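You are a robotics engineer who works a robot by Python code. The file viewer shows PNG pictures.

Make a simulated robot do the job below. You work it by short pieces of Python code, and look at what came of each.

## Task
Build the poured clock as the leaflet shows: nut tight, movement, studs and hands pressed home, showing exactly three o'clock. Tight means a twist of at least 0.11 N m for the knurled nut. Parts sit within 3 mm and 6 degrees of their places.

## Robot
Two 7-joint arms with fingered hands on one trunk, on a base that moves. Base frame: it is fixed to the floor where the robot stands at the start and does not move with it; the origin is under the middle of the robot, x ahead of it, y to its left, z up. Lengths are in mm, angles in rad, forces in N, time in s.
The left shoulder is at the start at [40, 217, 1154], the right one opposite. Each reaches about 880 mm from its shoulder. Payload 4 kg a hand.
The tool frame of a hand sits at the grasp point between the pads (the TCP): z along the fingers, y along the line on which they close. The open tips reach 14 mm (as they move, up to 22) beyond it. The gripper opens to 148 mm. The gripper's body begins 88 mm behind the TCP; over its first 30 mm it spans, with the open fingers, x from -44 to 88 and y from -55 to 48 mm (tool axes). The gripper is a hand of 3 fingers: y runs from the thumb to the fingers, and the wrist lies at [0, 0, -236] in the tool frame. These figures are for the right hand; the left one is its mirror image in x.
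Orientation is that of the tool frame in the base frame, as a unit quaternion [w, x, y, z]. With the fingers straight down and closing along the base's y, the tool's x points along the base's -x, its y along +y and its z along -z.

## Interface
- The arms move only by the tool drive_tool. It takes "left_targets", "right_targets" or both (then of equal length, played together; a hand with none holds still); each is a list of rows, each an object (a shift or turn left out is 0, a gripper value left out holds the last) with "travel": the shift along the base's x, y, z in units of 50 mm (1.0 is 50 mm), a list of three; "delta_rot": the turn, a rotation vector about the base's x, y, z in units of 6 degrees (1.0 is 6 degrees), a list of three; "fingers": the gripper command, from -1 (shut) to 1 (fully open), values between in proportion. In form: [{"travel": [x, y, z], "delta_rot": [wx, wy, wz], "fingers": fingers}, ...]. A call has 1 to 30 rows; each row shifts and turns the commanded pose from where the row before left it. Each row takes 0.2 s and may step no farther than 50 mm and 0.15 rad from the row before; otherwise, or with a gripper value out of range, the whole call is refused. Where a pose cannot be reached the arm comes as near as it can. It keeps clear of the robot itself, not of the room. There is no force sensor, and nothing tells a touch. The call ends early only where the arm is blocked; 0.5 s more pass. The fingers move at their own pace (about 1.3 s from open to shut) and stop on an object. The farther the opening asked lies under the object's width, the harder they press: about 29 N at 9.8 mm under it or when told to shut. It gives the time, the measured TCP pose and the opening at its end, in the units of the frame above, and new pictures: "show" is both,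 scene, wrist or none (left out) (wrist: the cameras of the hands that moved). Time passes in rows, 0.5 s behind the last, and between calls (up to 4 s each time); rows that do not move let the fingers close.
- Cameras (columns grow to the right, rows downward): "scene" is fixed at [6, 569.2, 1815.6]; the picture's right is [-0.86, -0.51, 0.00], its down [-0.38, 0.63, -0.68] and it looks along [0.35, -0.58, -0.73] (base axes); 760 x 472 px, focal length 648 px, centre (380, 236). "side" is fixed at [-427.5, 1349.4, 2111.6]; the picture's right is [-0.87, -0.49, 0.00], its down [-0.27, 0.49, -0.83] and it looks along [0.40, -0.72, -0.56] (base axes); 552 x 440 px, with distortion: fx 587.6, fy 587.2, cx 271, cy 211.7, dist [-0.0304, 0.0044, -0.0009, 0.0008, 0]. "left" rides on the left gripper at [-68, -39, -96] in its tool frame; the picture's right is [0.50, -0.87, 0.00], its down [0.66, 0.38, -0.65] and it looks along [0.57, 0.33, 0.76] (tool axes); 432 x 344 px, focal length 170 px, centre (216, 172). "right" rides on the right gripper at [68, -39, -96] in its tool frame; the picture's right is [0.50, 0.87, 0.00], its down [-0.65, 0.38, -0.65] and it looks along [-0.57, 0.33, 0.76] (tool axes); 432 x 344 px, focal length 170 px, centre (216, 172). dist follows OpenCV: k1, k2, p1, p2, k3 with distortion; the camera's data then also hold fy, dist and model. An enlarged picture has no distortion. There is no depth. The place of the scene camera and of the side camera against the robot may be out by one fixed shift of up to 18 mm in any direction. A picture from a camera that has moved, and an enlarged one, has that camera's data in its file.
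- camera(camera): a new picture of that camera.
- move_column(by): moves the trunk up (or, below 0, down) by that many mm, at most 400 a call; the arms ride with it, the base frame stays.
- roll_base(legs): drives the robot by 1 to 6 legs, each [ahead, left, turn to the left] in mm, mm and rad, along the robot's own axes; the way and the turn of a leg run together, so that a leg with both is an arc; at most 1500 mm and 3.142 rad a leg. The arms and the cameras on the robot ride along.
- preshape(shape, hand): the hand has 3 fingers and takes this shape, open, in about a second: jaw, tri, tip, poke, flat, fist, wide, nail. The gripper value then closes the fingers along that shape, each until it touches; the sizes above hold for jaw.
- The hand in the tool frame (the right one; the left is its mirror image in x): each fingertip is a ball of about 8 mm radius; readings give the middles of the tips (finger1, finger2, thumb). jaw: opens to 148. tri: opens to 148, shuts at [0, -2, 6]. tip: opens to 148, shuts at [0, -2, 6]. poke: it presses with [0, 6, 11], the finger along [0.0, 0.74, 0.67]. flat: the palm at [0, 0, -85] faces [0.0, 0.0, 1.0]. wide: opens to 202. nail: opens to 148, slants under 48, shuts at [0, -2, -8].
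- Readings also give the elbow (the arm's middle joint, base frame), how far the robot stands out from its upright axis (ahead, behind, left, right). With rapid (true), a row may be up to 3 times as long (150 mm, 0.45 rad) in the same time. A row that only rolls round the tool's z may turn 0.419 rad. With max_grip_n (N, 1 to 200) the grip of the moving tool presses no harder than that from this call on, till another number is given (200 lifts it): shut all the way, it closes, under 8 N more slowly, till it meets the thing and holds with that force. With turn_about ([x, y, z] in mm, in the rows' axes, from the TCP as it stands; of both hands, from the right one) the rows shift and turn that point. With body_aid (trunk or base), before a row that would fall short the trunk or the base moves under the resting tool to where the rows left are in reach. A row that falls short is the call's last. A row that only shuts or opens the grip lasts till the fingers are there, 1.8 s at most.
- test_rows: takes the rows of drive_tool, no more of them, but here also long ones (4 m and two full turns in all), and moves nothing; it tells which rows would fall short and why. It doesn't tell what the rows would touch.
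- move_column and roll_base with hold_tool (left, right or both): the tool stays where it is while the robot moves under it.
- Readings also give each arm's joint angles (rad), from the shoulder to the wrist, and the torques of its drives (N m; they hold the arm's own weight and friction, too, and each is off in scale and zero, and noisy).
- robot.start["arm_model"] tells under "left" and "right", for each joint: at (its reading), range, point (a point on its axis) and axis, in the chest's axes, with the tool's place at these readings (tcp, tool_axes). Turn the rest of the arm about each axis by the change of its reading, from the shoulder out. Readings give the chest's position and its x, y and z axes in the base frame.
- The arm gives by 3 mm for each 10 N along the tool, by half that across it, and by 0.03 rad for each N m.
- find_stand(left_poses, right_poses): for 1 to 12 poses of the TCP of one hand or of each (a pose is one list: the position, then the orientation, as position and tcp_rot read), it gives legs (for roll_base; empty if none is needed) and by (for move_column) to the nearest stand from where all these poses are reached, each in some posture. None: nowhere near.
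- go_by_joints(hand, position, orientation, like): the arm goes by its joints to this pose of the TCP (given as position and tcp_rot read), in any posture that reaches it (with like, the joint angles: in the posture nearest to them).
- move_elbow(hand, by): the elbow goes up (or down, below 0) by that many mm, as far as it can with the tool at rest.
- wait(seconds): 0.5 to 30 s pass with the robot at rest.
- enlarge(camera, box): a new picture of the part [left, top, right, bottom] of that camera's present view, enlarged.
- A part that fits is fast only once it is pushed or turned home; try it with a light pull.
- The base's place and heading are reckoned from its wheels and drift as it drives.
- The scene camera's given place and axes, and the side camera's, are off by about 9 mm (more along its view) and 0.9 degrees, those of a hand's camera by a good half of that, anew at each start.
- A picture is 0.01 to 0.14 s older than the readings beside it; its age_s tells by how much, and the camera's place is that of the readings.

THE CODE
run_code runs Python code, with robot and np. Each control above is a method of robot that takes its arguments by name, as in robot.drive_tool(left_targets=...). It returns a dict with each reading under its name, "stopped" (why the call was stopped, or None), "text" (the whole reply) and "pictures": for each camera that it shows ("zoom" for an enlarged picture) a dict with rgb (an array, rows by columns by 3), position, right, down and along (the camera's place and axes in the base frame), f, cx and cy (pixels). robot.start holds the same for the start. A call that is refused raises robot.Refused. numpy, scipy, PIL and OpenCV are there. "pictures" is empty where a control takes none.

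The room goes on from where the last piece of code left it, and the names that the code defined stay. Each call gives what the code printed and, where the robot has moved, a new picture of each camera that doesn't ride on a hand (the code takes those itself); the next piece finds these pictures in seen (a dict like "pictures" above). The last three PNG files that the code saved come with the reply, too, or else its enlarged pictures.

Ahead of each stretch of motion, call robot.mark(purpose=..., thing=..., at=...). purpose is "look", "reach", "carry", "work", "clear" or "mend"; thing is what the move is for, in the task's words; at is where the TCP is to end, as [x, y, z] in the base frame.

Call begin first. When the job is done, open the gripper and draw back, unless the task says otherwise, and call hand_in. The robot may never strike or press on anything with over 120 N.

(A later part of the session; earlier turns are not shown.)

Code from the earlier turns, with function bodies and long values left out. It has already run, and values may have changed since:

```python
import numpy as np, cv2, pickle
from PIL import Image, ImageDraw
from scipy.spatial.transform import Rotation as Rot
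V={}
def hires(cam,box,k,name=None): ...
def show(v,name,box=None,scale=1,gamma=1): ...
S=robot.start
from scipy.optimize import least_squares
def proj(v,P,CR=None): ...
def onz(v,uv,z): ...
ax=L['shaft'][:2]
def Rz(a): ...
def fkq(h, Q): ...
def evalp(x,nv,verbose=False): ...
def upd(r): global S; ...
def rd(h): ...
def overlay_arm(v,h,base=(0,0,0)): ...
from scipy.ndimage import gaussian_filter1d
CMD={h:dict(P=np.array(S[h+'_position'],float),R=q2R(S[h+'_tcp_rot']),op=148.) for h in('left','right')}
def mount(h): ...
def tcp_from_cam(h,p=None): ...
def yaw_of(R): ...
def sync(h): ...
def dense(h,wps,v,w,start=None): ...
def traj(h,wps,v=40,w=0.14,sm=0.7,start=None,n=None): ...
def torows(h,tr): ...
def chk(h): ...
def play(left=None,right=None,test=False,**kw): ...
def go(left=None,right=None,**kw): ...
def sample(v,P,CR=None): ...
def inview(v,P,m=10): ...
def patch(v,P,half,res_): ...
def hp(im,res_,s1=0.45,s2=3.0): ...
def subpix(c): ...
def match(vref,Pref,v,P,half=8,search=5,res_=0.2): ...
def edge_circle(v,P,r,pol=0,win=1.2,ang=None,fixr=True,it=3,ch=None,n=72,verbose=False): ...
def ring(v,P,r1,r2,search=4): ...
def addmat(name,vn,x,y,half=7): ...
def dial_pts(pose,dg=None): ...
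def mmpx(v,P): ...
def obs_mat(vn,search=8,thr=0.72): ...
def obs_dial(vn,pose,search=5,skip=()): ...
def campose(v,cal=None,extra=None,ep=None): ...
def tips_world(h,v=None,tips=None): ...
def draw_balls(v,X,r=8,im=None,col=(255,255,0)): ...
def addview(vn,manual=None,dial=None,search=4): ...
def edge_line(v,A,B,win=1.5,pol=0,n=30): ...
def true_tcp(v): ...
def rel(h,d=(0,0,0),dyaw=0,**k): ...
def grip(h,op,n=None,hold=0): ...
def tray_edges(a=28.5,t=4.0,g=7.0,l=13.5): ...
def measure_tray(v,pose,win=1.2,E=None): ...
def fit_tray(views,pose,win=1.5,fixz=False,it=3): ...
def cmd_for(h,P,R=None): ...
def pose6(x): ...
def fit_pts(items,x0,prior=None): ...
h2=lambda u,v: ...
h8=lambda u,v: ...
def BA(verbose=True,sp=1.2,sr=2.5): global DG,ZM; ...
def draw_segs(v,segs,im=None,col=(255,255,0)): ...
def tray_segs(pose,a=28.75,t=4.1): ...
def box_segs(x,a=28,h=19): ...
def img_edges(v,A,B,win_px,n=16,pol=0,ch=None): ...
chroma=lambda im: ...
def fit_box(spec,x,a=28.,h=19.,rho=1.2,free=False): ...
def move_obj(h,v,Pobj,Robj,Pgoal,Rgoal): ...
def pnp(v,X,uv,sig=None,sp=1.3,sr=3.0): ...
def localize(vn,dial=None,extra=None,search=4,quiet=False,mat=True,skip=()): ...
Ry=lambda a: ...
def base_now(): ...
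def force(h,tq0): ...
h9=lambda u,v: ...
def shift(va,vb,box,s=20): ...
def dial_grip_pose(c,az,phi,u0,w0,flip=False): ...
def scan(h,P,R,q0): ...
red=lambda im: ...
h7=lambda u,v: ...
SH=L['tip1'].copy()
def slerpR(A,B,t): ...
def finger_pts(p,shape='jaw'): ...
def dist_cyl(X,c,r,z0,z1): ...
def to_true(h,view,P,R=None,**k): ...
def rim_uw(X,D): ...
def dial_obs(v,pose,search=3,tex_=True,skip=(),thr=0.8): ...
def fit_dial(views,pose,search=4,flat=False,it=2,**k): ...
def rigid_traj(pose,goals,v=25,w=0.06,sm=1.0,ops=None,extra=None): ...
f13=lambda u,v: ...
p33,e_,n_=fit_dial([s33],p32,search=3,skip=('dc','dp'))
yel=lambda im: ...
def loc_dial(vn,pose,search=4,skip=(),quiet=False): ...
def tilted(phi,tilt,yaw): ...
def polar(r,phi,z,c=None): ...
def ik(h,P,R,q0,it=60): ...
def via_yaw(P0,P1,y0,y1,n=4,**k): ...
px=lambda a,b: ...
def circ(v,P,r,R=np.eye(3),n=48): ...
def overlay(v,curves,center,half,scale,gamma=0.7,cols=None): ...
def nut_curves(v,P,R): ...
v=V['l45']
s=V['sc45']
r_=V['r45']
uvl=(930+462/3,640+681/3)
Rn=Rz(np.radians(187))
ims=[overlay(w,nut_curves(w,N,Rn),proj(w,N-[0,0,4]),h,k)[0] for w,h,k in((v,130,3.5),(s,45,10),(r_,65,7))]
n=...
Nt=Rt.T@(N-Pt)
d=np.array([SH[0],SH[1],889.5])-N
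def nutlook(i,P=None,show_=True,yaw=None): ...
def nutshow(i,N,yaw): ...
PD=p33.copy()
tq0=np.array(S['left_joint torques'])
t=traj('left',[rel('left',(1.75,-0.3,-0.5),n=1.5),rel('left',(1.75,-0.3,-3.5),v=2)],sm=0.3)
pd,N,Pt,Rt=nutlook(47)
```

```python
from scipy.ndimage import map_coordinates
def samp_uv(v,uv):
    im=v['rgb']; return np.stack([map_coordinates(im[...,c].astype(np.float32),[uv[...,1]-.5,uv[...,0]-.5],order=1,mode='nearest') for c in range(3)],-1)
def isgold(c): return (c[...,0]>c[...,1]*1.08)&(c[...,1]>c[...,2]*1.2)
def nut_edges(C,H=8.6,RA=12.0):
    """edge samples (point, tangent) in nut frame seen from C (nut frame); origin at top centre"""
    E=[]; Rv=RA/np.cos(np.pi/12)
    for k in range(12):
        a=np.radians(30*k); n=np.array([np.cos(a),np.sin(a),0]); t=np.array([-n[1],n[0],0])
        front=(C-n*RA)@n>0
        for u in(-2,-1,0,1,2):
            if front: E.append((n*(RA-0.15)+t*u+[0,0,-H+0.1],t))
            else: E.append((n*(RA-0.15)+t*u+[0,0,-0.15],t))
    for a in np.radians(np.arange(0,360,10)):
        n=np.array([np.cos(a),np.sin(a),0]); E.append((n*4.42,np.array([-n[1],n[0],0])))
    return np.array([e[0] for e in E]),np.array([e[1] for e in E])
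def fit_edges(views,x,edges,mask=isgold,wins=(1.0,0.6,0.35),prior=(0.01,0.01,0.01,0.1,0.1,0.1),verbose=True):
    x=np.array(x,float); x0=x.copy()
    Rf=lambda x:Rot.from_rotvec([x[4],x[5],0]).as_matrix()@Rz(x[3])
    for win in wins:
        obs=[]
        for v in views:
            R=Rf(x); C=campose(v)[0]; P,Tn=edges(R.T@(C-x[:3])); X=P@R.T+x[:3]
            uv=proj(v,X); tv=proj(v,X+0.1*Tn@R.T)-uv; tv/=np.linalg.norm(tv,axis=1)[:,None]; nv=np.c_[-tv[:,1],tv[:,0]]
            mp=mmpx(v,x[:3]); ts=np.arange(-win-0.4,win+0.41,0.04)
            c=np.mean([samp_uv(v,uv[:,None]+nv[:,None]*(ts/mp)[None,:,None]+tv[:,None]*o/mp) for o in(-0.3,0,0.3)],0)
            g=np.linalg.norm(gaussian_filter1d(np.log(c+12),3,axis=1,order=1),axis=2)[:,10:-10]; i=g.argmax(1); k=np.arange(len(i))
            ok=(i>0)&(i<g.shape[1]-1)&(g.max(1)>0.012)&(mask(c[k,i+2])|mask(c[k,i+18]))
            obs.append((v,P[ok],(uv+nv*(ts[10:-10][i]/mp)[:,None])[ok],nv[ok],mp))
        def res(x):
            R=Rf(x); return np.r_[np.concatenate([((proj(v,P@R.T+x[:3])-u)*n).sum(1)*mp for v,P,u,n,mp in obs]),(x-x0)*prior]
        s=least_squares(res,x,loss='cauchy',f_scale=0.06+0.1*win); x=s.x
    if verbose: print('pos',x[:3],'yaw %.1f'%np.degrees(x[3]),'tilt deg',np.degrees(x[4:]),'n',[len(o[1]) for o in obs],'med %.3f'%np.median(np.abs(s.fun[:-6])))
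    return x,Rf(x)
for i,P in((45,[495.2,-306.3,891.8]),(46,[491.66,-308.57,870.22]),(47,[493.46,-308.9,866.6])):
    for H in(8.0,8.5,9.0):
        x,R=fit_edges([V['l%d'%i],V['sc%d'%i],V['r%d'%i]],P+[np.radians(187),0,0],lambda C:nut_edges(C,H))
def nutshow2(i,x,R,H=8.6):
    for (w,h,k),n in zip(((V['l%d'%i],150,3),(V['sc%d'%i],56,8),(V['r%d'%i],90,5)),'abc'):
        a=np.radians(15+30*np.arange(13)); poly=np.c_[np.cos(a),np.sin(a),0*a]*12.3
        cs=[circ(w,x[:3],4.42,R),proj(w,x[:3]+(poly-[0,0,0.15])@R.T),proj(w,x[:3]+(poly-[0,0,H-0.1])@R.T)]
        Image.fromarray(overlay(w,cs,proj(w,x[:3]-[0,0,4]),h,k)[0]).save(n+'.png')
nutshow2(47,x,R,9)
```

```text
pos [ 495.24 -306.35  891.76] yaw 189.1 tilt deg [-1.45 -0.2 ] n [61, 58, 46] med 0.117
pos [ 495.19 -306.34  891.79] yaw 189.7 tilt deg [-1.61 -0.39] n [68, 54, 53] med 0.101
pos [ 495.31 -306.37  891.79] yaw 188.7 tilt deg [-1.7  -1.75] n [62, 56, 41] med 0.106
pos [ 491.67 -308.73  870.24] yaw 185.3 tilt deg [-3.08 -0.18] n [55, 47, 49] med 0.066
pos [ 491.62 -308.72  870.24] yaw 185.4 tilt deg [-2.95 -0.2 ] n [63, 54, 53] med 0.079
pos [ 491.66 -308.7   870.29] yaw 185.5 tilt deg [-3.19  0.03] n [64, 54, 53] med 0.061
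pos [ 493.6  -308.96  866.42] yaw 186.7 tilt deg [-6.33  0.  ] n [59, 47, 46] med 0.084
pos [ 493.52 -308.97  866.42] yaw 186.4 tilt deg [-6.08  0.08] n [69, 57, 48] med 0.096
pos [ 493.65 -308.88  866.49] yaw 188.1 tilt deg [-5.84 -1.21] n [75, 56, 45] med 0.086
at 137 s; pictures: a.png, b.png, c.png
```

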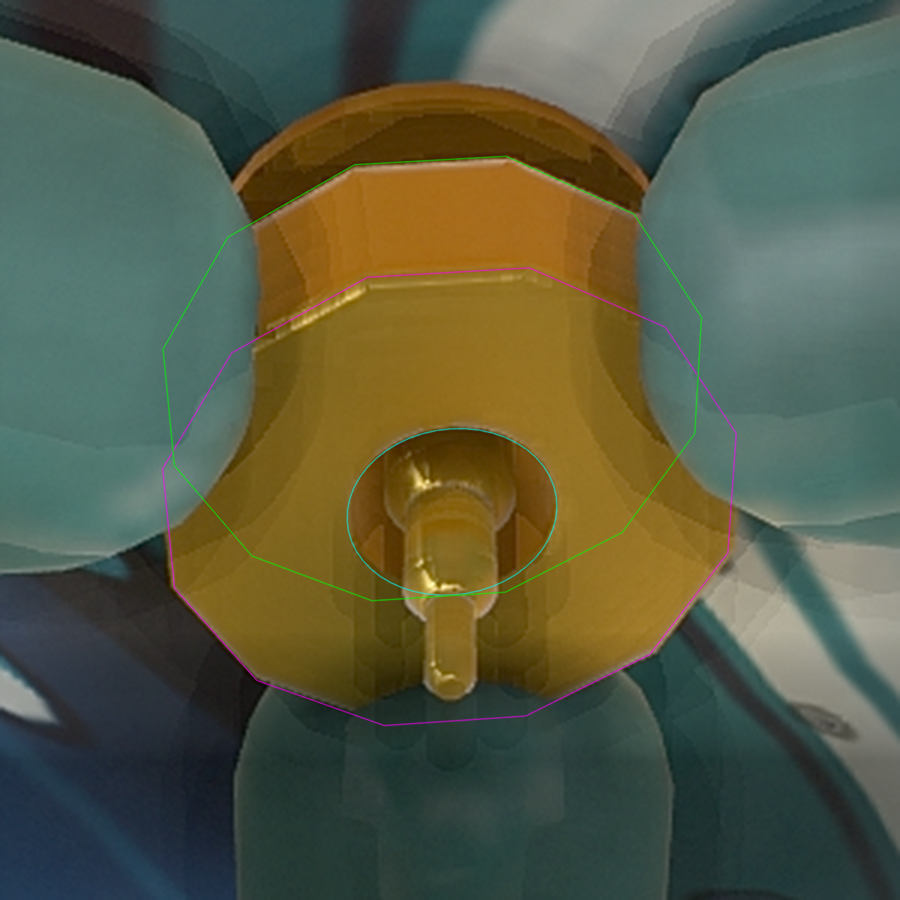

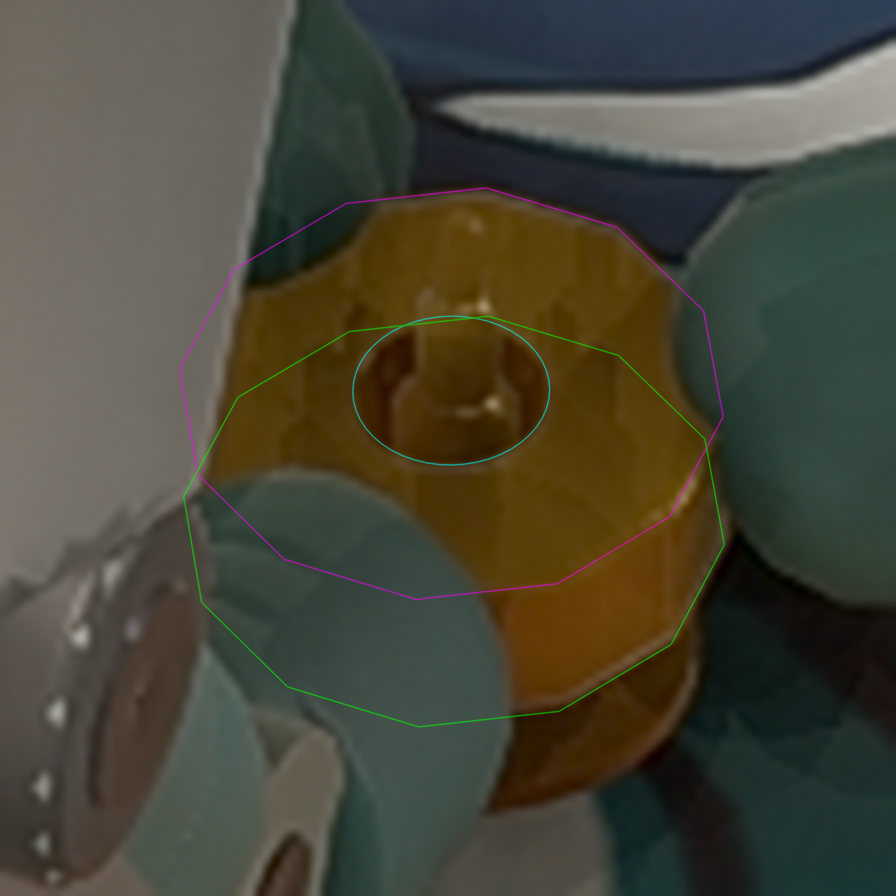

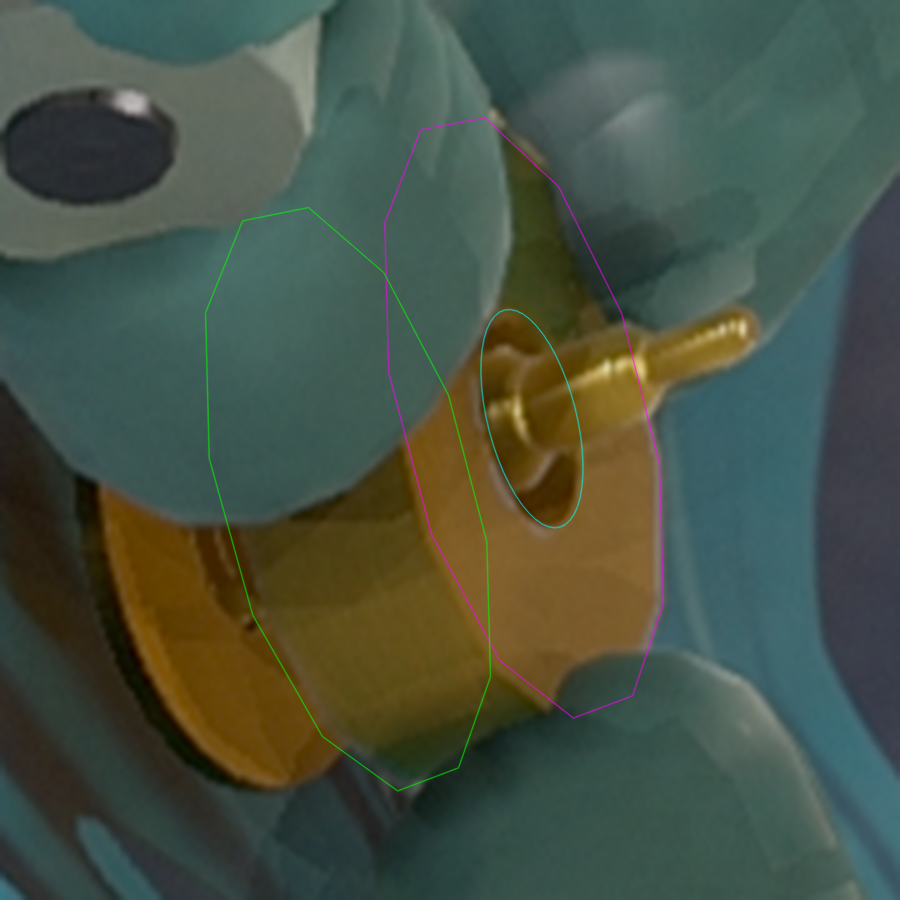

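```python
t=traj('left',[rel('left',(0,1.1,-0.4),n=1.5),rel('left',(0,1.1,-2.4),v=1.5)],sm=0.3); print(len(t)); go(left=t); chk('left'); print(force('left',tq0))
pd,N,Pt,Rt=nutlook(48)
x,R=fit_edges([V['l48'],V['sc48'],V['r48']],[493.45,-308.8,max(N[2]-0.4,865),np.radians(187),np.radians(-3),0],lambda C:nut_edges(C,8.6),wins=(1.3,0.8,0.5,0.35)); nutshow2(48,x,R)
```

```text
4
left t=138.2 P=[ 494.1 -311.4  853.4] q=[0.002, 0.998, 0.059, 0.001] op=21.4 j=[ 1.43  0.15 -1.56  1.52 -2.31  1.86  2.83]
   cam-TCP [ 493.52 -309.56  854.03] yaw -173.29 err [0.13 0.93 0.73] rot err mrad [-4.34  0.02 -5.01]
   tips [[-16.0, 8.6, -9.3], [15.5, 7.5, -8.5], [-0.9, -19.5, -8.9]] tq [17.96, 0.22, 8.7, 0.84, -0.29, 0.6, -0.23]
[-1.43 -0.15  1.54]
dial [ 493.15 -309.17  850.47] yaw -1.79 [29]
l48 n 36 med 0.03 max 0.08 e [ 1.86 -0.41 -0.71  1.96  0.63  0.68]
r48 n 34 med 0.06 max 0.34 e [2.08 2.27 0.87 0.16 3.47 0.89]
tcp [ 495.34 -309.74  853.23] nut top if held [ 493.89 -308.04  864.89] tilt mrad [-0.7 -2.4]
pos [ 493.28 -308.86  864.  ] yaw 185.6 tilt deg [-1.29 -0.09] n [65, 53, 56] med 0.078
at 138 s; pictures: scene, side, a.png, b.png, c.png
```

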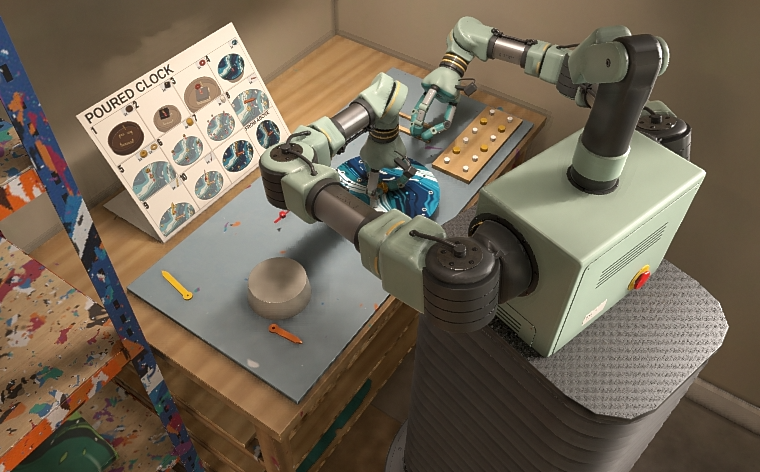

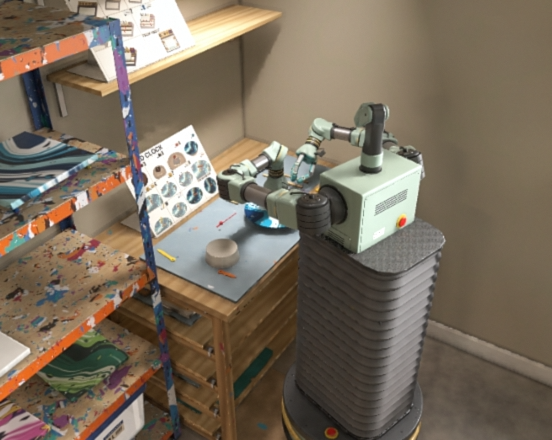

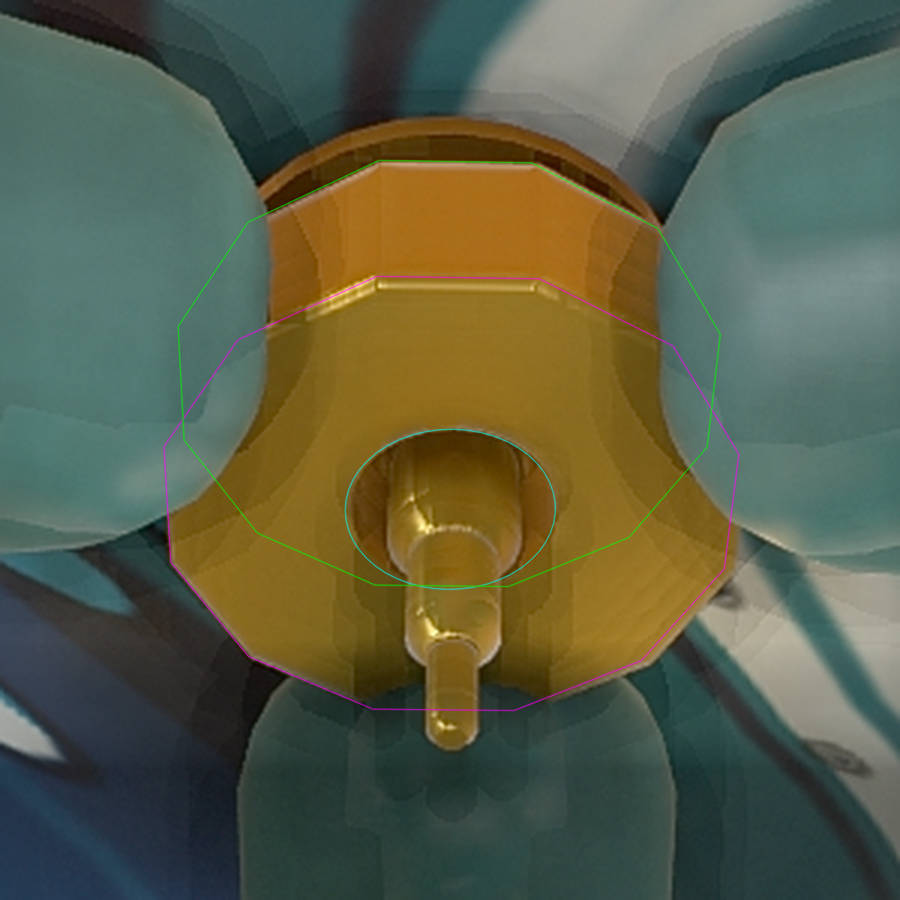

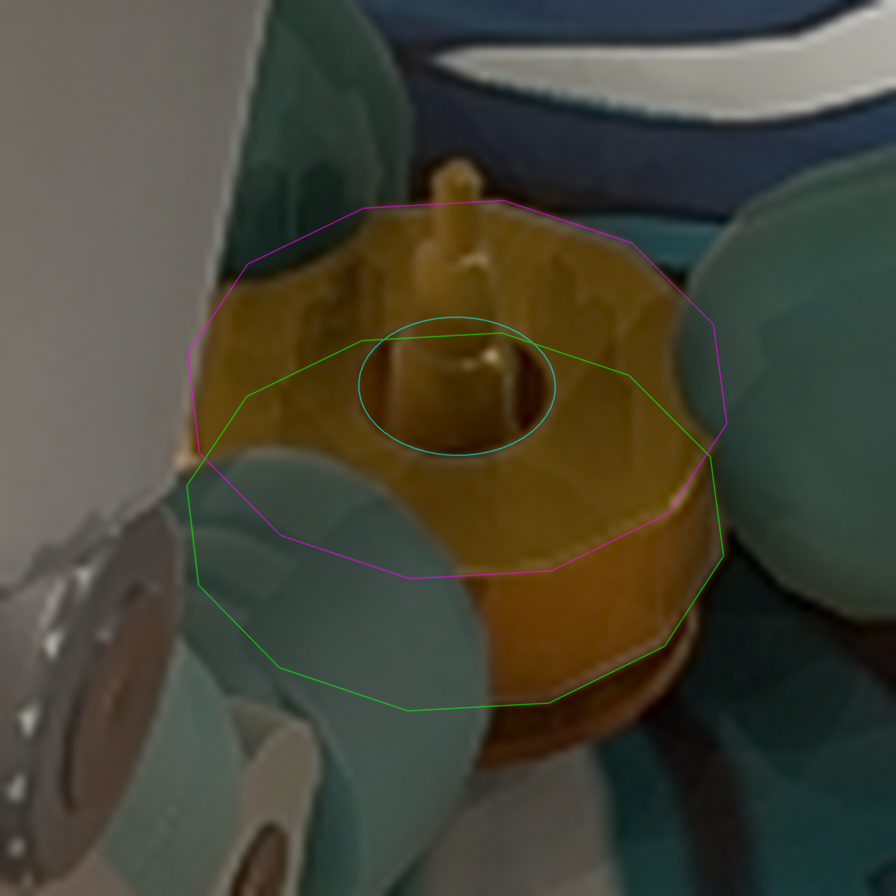

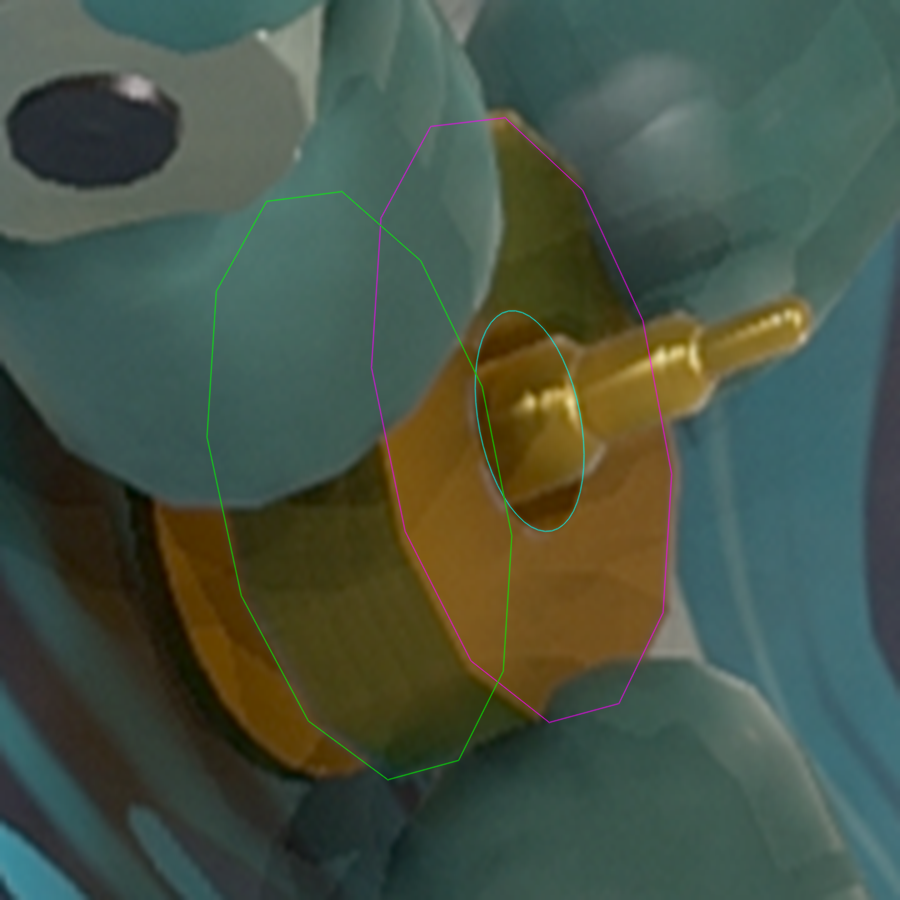

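```python
def twist(h,deg,c,dz=0,step=8.2,op=None):
    p=CMD[h]; n=int(np.ceil(abs(deg)/step)); out=[]
    for i in range(1,n+1):
        Rr=Rz(np.radians(deg*i/n)); c3=np.r_[c[:2],p['P'][2]]
        out.append(dict(P=c3+Rr@(p['P']-c3)+[0,0,dz*i/n],R=Rr@p['R'],op=p['op'] if op is None else op))
    return out
NC=CMD['left']['P'][:2]+np.array([-0.4,1.25])
robot.mark(purpose='work',thing='knurled nut',at=[493.4,-308.8,849.0])
t=twist('left',-120,NC,-0.8); go(left=t); chk('left'); print(force('left',tq0))
pd,N,Pt,Rt=nutlook(49)
x,R=fit_edges([V['l49'],V['sc49'],V['r49']],[493.4,-308.85,863.4,np.radians(66),0,0],lambda C:nut_edges(C,8.6),wins=(1.3,0.8,0.5,0.35)); nutshow2(49,x,R)
```

```text
left t=141.7 P=[ 492.5 -309.   852.5] q=[0.0, -0.55, 0.835, 0.001] op=21.4 j=[ 1.6   0.13 -1.82  1.53 -2.01  1.57  0.88]
   cam-TCP [ 491.32 -307.4   852.77] yaw 66.71 err [-0.39  1.56  0.27] rot err mrad [ 2.42 -1.77 -5.05]
   tips [[-15.3, 7.1, -9.2], [15.8, 8.3, -8.6], [-0.9, -19.5, -8.9]] tq [17.38, 0.14, 8.4, 0.37, 0.11, 0.38, -0.25]
[-1.91  0.28  3.  ]
dial [ 493.15 -309.11  850.47] yaw -1.82 [17]
l49 n 30 med 0.07 max 0.49 e [-0.01 -1.18 -0.64 -0.18 -0.25 -0.58]
r49 n 33 med 0.05 max 0.36 e [ 2.07  2.26  0.96 -0.15  3.64  0.69]
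tcp [ 491.32 -308.57  852.13] nut top if held [ 493.47 -308.18  863.8 ] tilt mrad [2.  2.2]
pos [ 493.45 -308.78  863.56] yaw 69.8 tilt deg [-2.07 -1.28] n [74, 53, 53] med 0.100
at 142 s; pictures: scene, side, a.png, b.png, c.png
```

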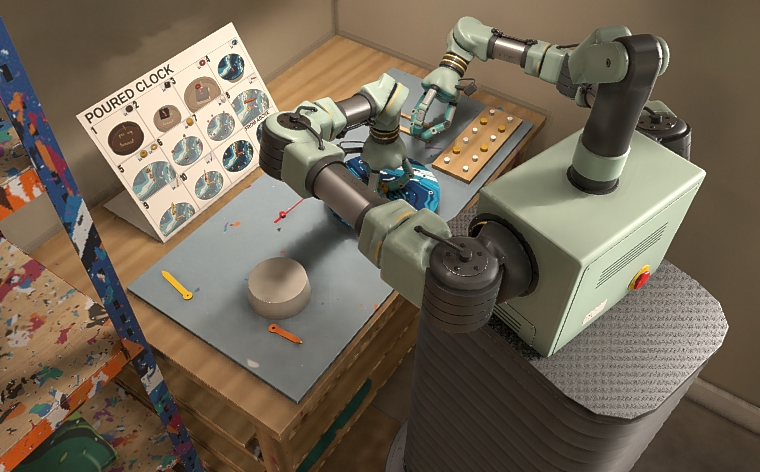

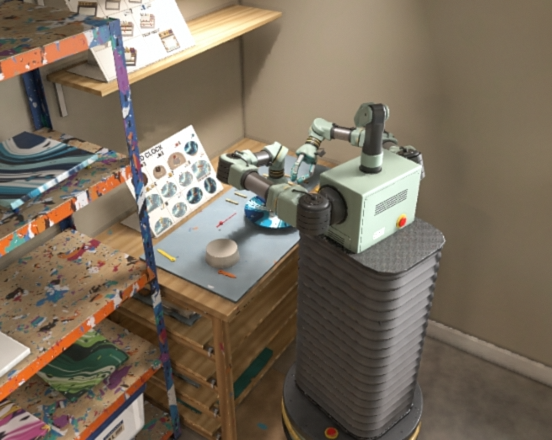

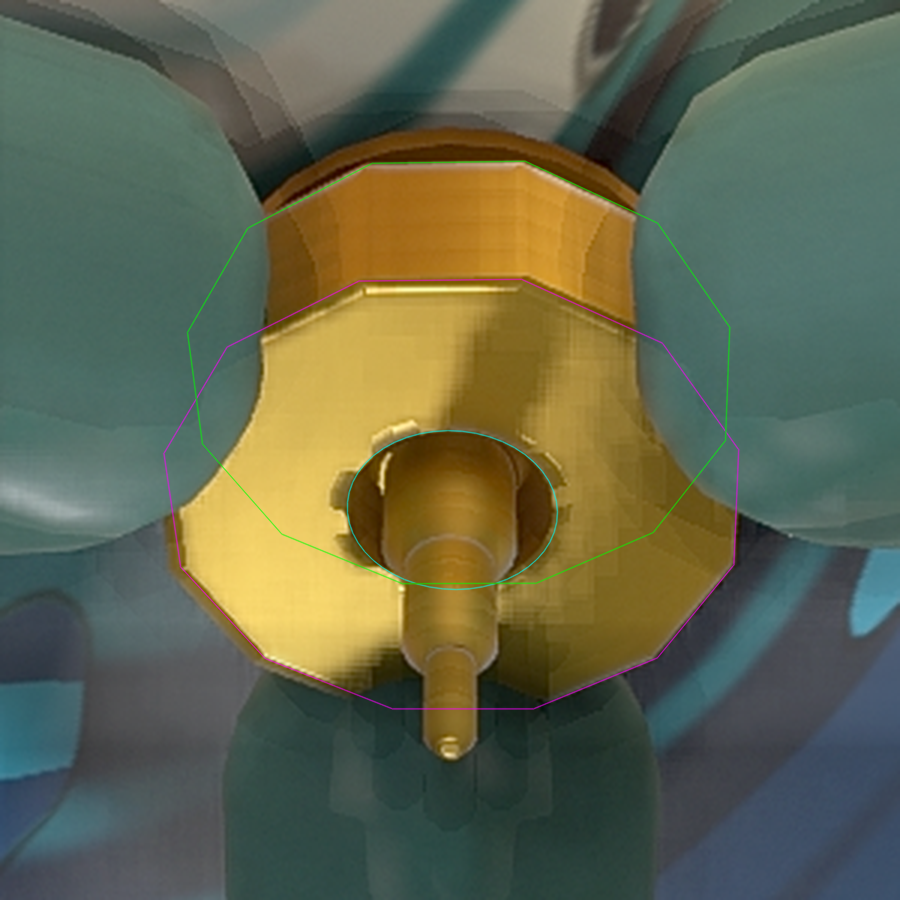

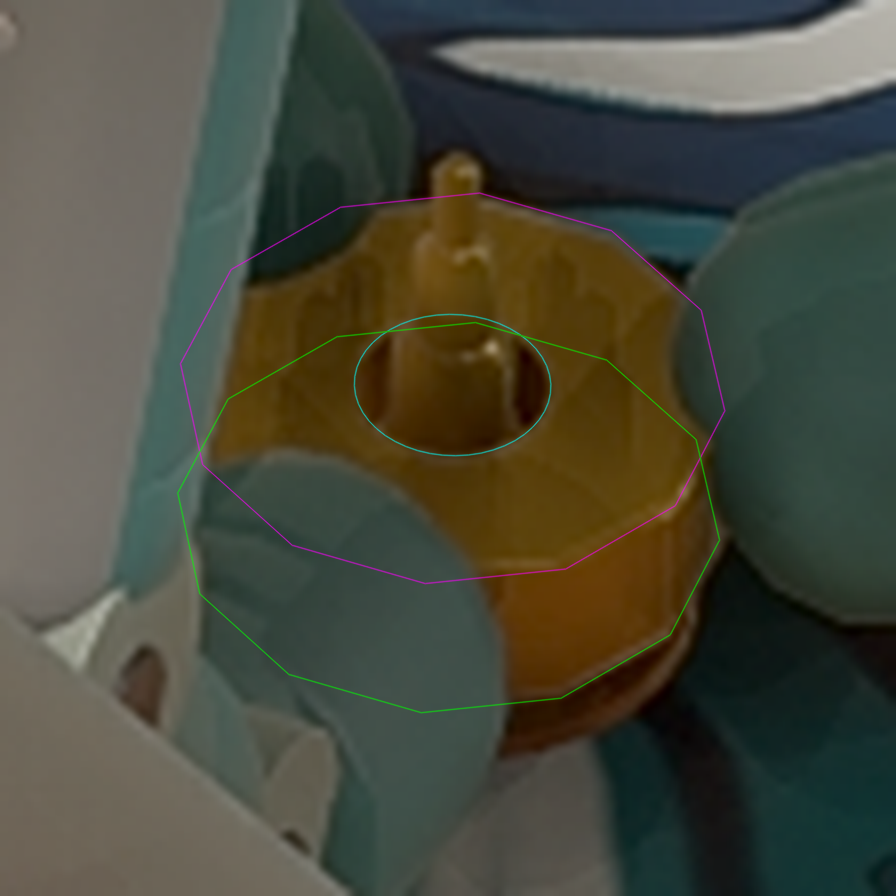

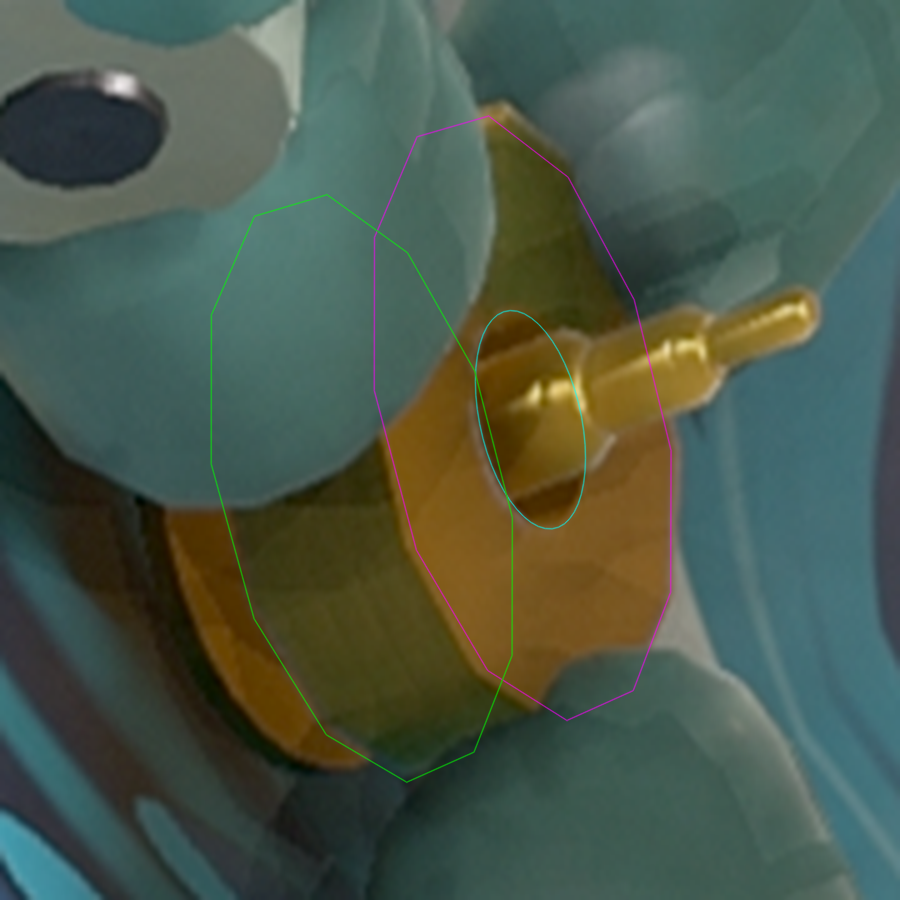

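```python
def nut_z(i,z,yaw,cams=('l','sc','r')):
    x,R=fit_edges([V['%s%d'%(c,i)] for c in cams],[493.4,-308.82,z,np.radians(yaw),0,0],lambda C:nut_edges(C,8.3),wins=(0.8,0.5,0.35),prior=(0.3,0.3,0.01,0.1,300,300)); return x,R
nut_z(48,864,186); nut_z(49,863.6,67)
print(V['r48']['rgb'].shape, proj(V['r48'],np.array([493.4,-308.8,864])), proj(V['r48'],np.array([493.4,-308.8,863])))
t=twist('left',-217,NC,-0.6); go(left=t); chk('left'); print(force('left',tq0))
pd,N,Pt,Rt=nutlook(50)
x,R=nut_z(50,862.9,-150); nutshow2(50,x,R)
```

```text
pos [ 493.34 -308.71  863.96] yaw 173.2 tilt deg [-0.  0.] n [58, 50, 47] med 0.082
pos [ 493.42 -308.63  863.62] yaw 52.9 tilt deg [ 0. -0.] n [61, 44, 49] med 0.091
(1200, 1200, 3) [619.41 462.72] [615.47 464.26]
left t=147.7 P=[ 494.  -309.4  851.4] q=[-0.002, 0.967, 0.256, 0.001] op=21.8 j=[ 1.75  0.06 -2.06  1.51 -1.71  1.31 -2.85]
   cam-TCP [ 494.51 -308.56  851.15] yaw -150.28 err [ 0.66  1.68 -0.75] rot err mrad [ 5.45  3.23 -4.88]
   tips [[-16.4, 7.6, -8.4], [15.2, 8.4, -9.1], [-0.9, -19.5, -8.9]] tq [17.83, 1.37, 5.94, -1.56, -0.29, 0.61, -0.37]
[-7.38 -0.11  6.03]
dial [ 493.18 -309.    850.47] yaw -1.84 [11]
l50 n 25 med 0.04 max 0.91 e [ 1.01 -0.32  0.28  0.54 -1.27 -0.41]
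r50 n 38 med 0.04 max 0.14 e [2.18 2.21 0.87 0.08 3.31 1.19]
tcp [ 495.63 -308.86  851.52] nut top if held [ 493.67 -307.95  863.2 ] tilt mrad [-1.9  6. ]
pos [ 493.3  -308.61  863.07] yaw -153.7 tilt deg [-0.  0.] n [68, 1, 26] med 0.093
at 148 s; pictures: scene, side, a.png, b.png, c.png
```

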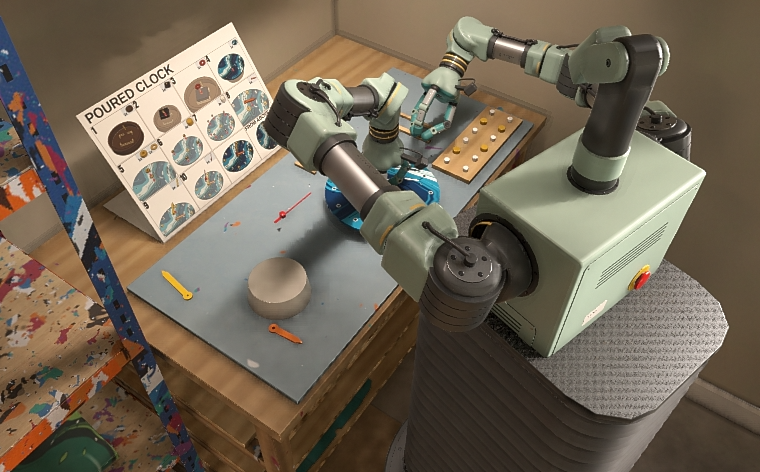

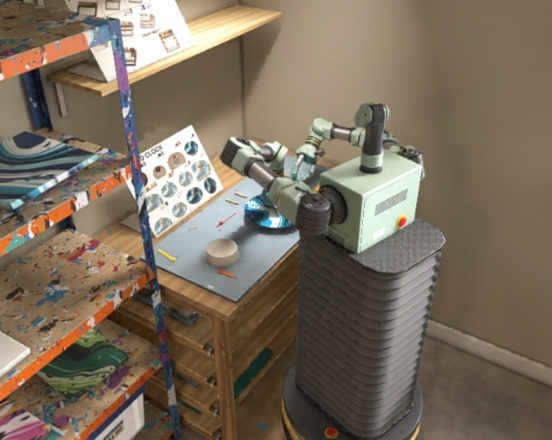

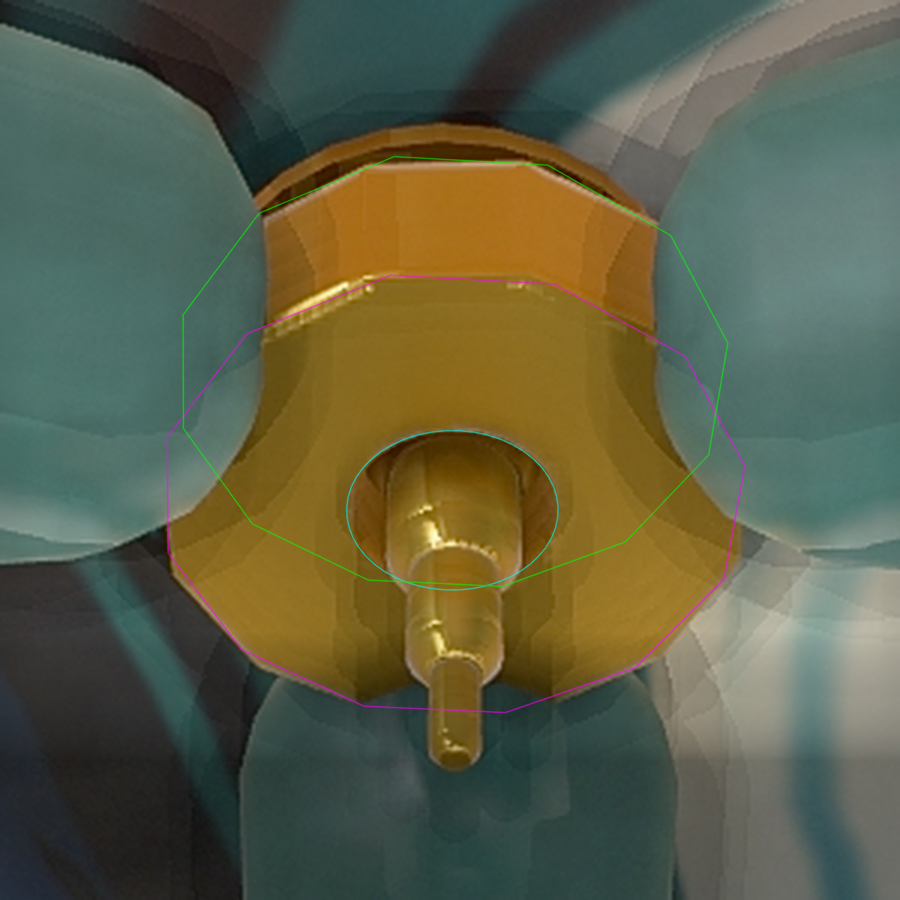

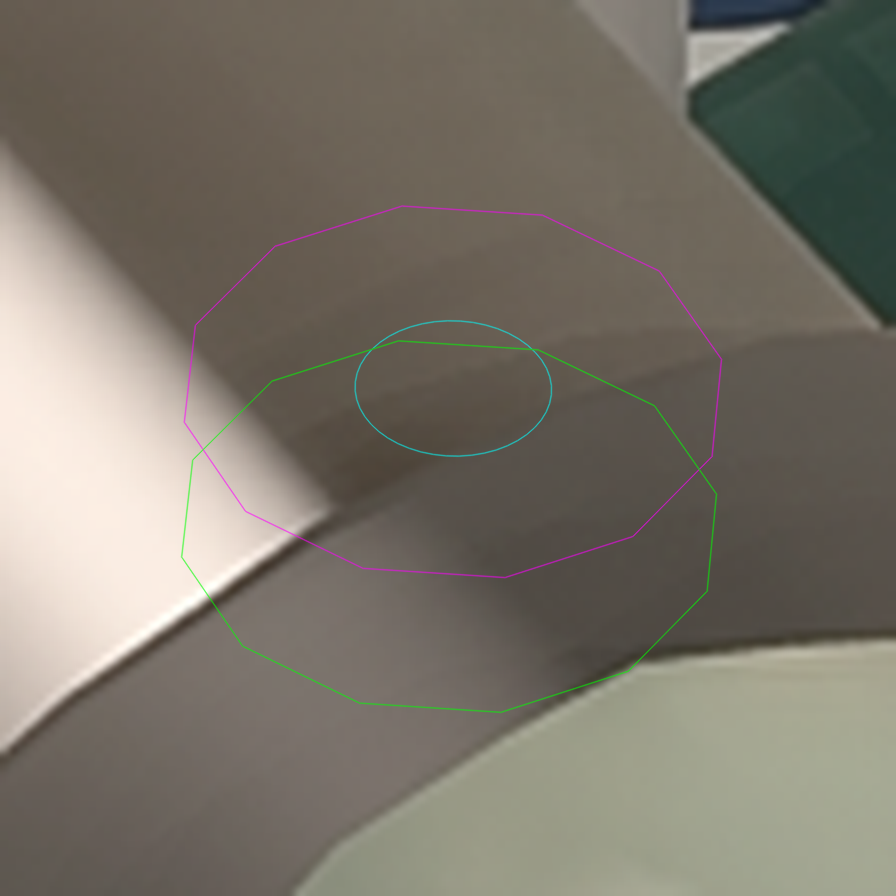

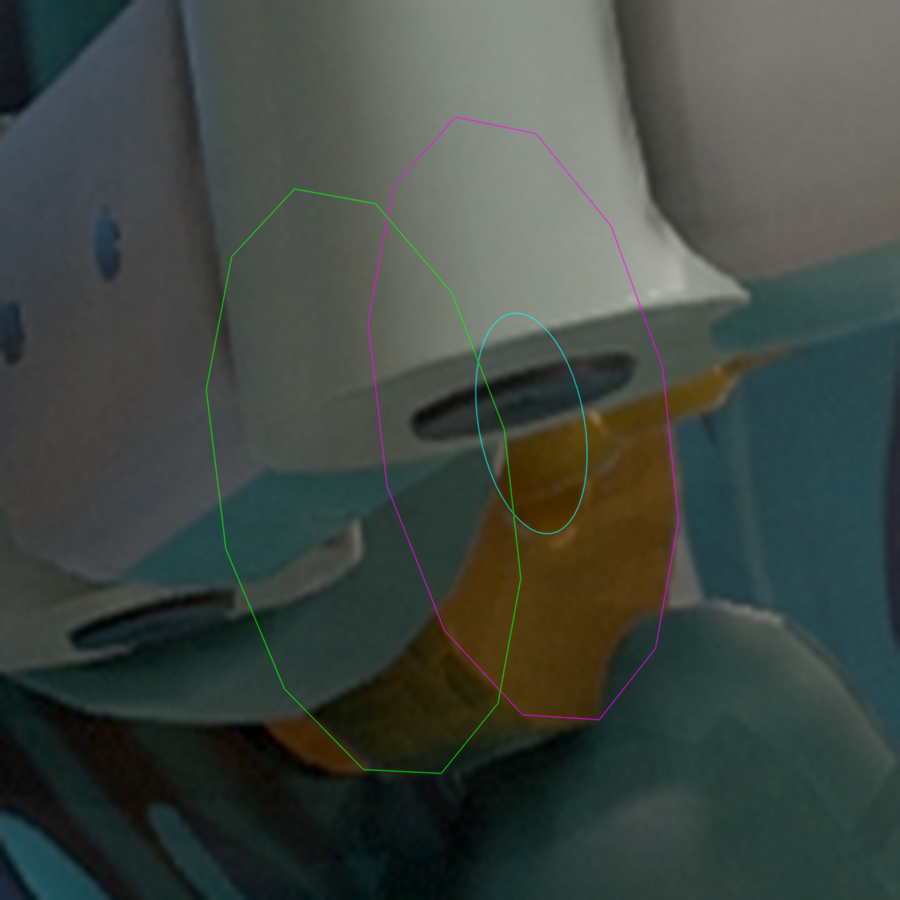

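```python
def ring_edges(r,t,rin=None):
    def f(C):
        E=[]
        for a in np.radians(np.arange(0,360,8)):
            n=np.array([np.cos(a),np.sin(a),0]); tt=np.array([-n[1],n[0],0])
            E.append((n*r+[0,0,-t if (C-n*r)@n>0 else 0],tt))
            if (C-n*r)@n>0: E.append((n*r,tt))
        return np.array([e[0] for e in E]),np.array([e[1] for e in E])
    return f
for t_ in(1.0,1.2,1.5):
    fit_edges([V['l45'],V['sc41'],V['r45']],[493.2,-309.2,850.47+t_,0,0,0],ring_edges(11,t_),wins=(0.4,0.3),prior=(0.01,0.01,0.01,100,300,300))
# vertical profiles on the nut's side in r49
v=V['r49']; C=campose(v)[0]; az=np.arctan2(C[1]+308.8,C[0]-493.4); print(np.degrees(az))
import matplotlib; matplotlib.use('Agg'); import matplotlib.pyplot as plt
fig,ax=plt.subplots(2,1,figsize=(10,8))
zs=np.arange(848,866,0.02)
for a in (277,307):
    n=np.array([np.cos(np.radians(a)),np.sin(np.radians(a)),0])
    P=np.array([493.4,-308.8,0])+12*n+zs[:,None]*[0,0,1]; ax[0].plot(zs,samp_uv(v,proj(v,P))[:,0],label=str(a))
    P=np.array([493.2,-309.2,0])+11*n+zs[:,None]*[0,0,1]; ax[1].plot(zs,samp_uv(V['r45'],proj(V['r45'],P))[:,0],label=str(a))
v=V['l49']; n=np.array([np.cos(np.radians(37)),np.sin(np.radians(37)),0]); P=np.array([493.4,-308.8,0])+12*n+zs[:,None]*[0,0,1]; ax[0].plot(zs,samp_uv(v,proj(v,P))[:,0],label='left')
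for a in ax: a.grid(); a.set_xticks(range(848,867)); a.legend()
plt.savefig('a.png')
```

```text
pos [ 493.21 -309.21  851.76] yaw 0.0 tilt deg [-0.  0.] n [49, 62, 52] med 0.062
pos [ 493.22 -309.23  851.82] yaw 0.0 tilt deg [-0. -0.] n [49, 56, 51] med 0.066
pos [ 493.26 -309.23  851.79] yaw 0.0 tilt deg [-0. -0.] n [47, 45, 46] med 0.080
-109.71123938660234
Traceback (most recent call last):
  File "code111", line 14, in <module>
    import matplotlib; matplotlib.use('Agg'); import matplotlib.pyplot as plt
    ^^^^^^^^^^^^^^^^^
ModuleNotFoundError: No module named 'matplotlib'
at 148 s; pictures: none, as the robot has not moved
```

```python
def side_strip(v,c,az,r,z0,z1,w=4,res=0.025):
    n=np.array([np.cos(np.radians(az)),np.sin(np.radians(az)),0]); t=np.array([-n[1],n[0],0])
    zs=np.arange(z1,z0,-res); us=np.arange(-w,w,res)
    P=np.r_[c[:2],0]+r*n+zs[:,None,None]*np.array([0,0,1.])+us[None,:,None]*t
    im=(255*(samp_uv(v,proj(v,P))/255)**0.7).astype(np.uint8).copy()
    for z in range(int(z0)+1,int(z1)+1):
        y=int((z1-z)/res); cv2.line(im,(0,y),(25,y),(255,255,255),1); cv2.putText(im,str(z),(28,y+4),0,0.4,(255,255,255),1)
    return im
c=[493.4,-308.8]
Image.fromarray(np.hstack([side_strip(V['r49'],c,277,12,848,866),side_strip(V['l49'],c,37,12,848,866),side_strip(V['sc49'],c,157,12,848,866),side_strip(V['l50'],c,180,12,848,866)])).save('a.png')
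```

```text
at 148 s; pictures: a.png
```

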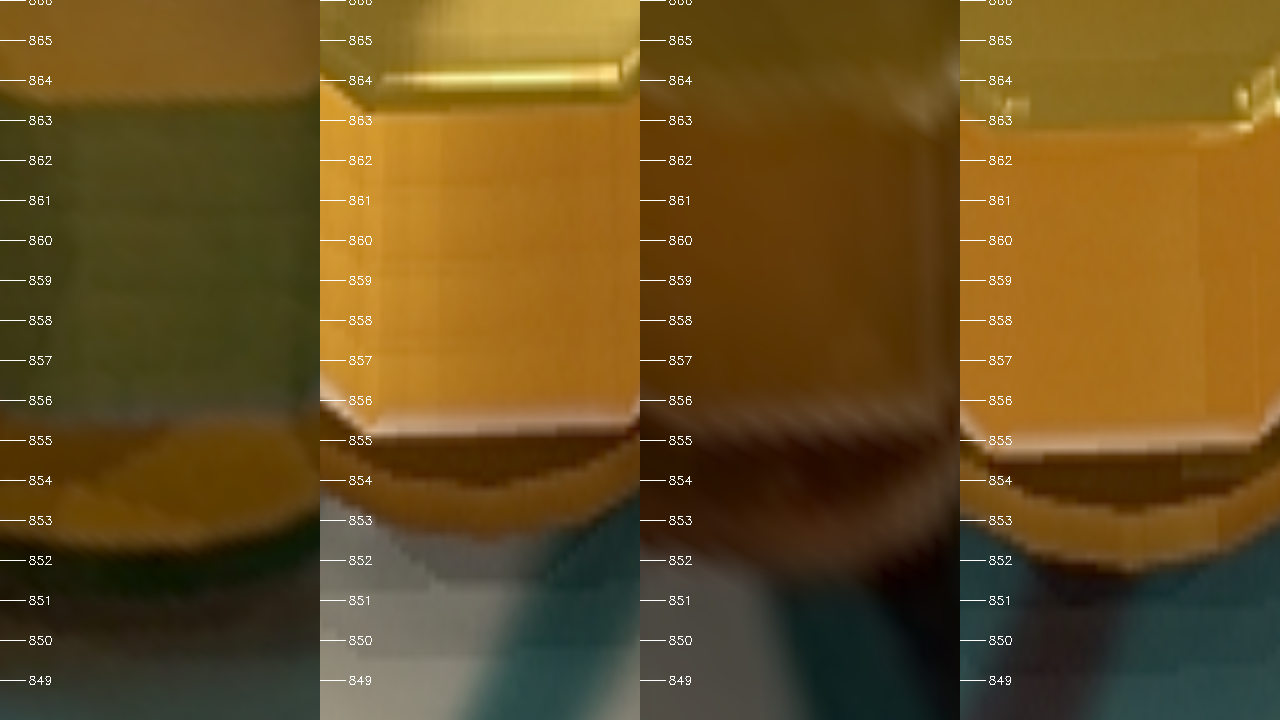

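```python
def roll_rows(h,deg,step=22,ease=True):
    n=int(np.ceil(abs(deg)/step)); w=np.ones(n+(2 if ease else 0))
    if ease: w[0]=w[-1]=0.45
    w=w/w.sum()*deg
    return [{'delta_rot':[0,0,float(a/6)]} for a in w]
def roll(h,deg,pre=(),post=(),**kw):
    rows=list(pre)+roll_rows(h,deg)+list(post)
    r=upd(robot.drive_tool(**{h+'_targets':rows},**kw))
    for w in rows:
        CMD[h]['P']=CMD[h]['P']+50*np.array(w.get('travel',[0,0,0]))
        CMD[h]['R']=Rot.from_rotvec(np.radians(6)*np.array(w.get('delta_rot',[0,0,0]))).as_matrix()@CMD[h]['R']
        if 'fingers' in w: CMD[h]['op']=(w['fingers']+1)*74
    if r['stopped']: print('STOPPED',r['stopped'])
    return r
fo=lambda op:float(op/74-1)
print(CMD['left']['R'][:,2])
d=np.array([492.9,-309.45,CMD['left']['P'][2]-0.6])-CMD['left']['P']
r=roll('left',330,pre=[{'fingers':fo(36)},{'travel':(d/50).tolist()}]); print(r['text'][:200]); chk('left')
v=hires('left',[30,0,402,250],5,'l51'); loc_dial('l51',PD); print(true_tcp(v)[0],CMD['left']['P']); show(v,'a.png',box=(650,600,1200,1100),scale=1.5)
```

```text
[ 0.  0. -1.]
t: 152.8
left_position: [492.4, -308.1, 851.3]
left_tcp_rot: [0.001, 1.0, 0.002, -0.002]
left_opening: 35.7
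left_shape: nail
left_fingertips: [[-22.2, 12.8, -8.6], [22.3, 13.2, -8.8], [0.1, -26.5, -7.
left t=152.8 P=[ 492.4 -308.1  851.3] q=[0.001, 1.0, 0.002, -0.002] op=35.7 j=[ 1.44  0.15 -1.61  1.52 -2.27  1.81  2.74]
   cam-TCP [ 493.7  -306.32  851.46] yaw -179.74 err [0.8  3.13 0.16] rot err mrad [-0.64  3.87  4.46]
   tips [[-22.2, 12.8, -8.6], [22.3, 13.2, -8.8], [0.1, -26.5, -7.3]] tq [17.74, -0.18, 9.35, 1.89, -0.03, 0.14, -0.23]
l51 n 37 med 0.03 max 0.27 e [ 1.13 -1.6  -0.58  0.86 -0.32  0.21]
[ 494.87 -307.83  850.87] [ 492.9  -309.45  851.3 ]
at 153 s; pictures: scene, side, a.png
```

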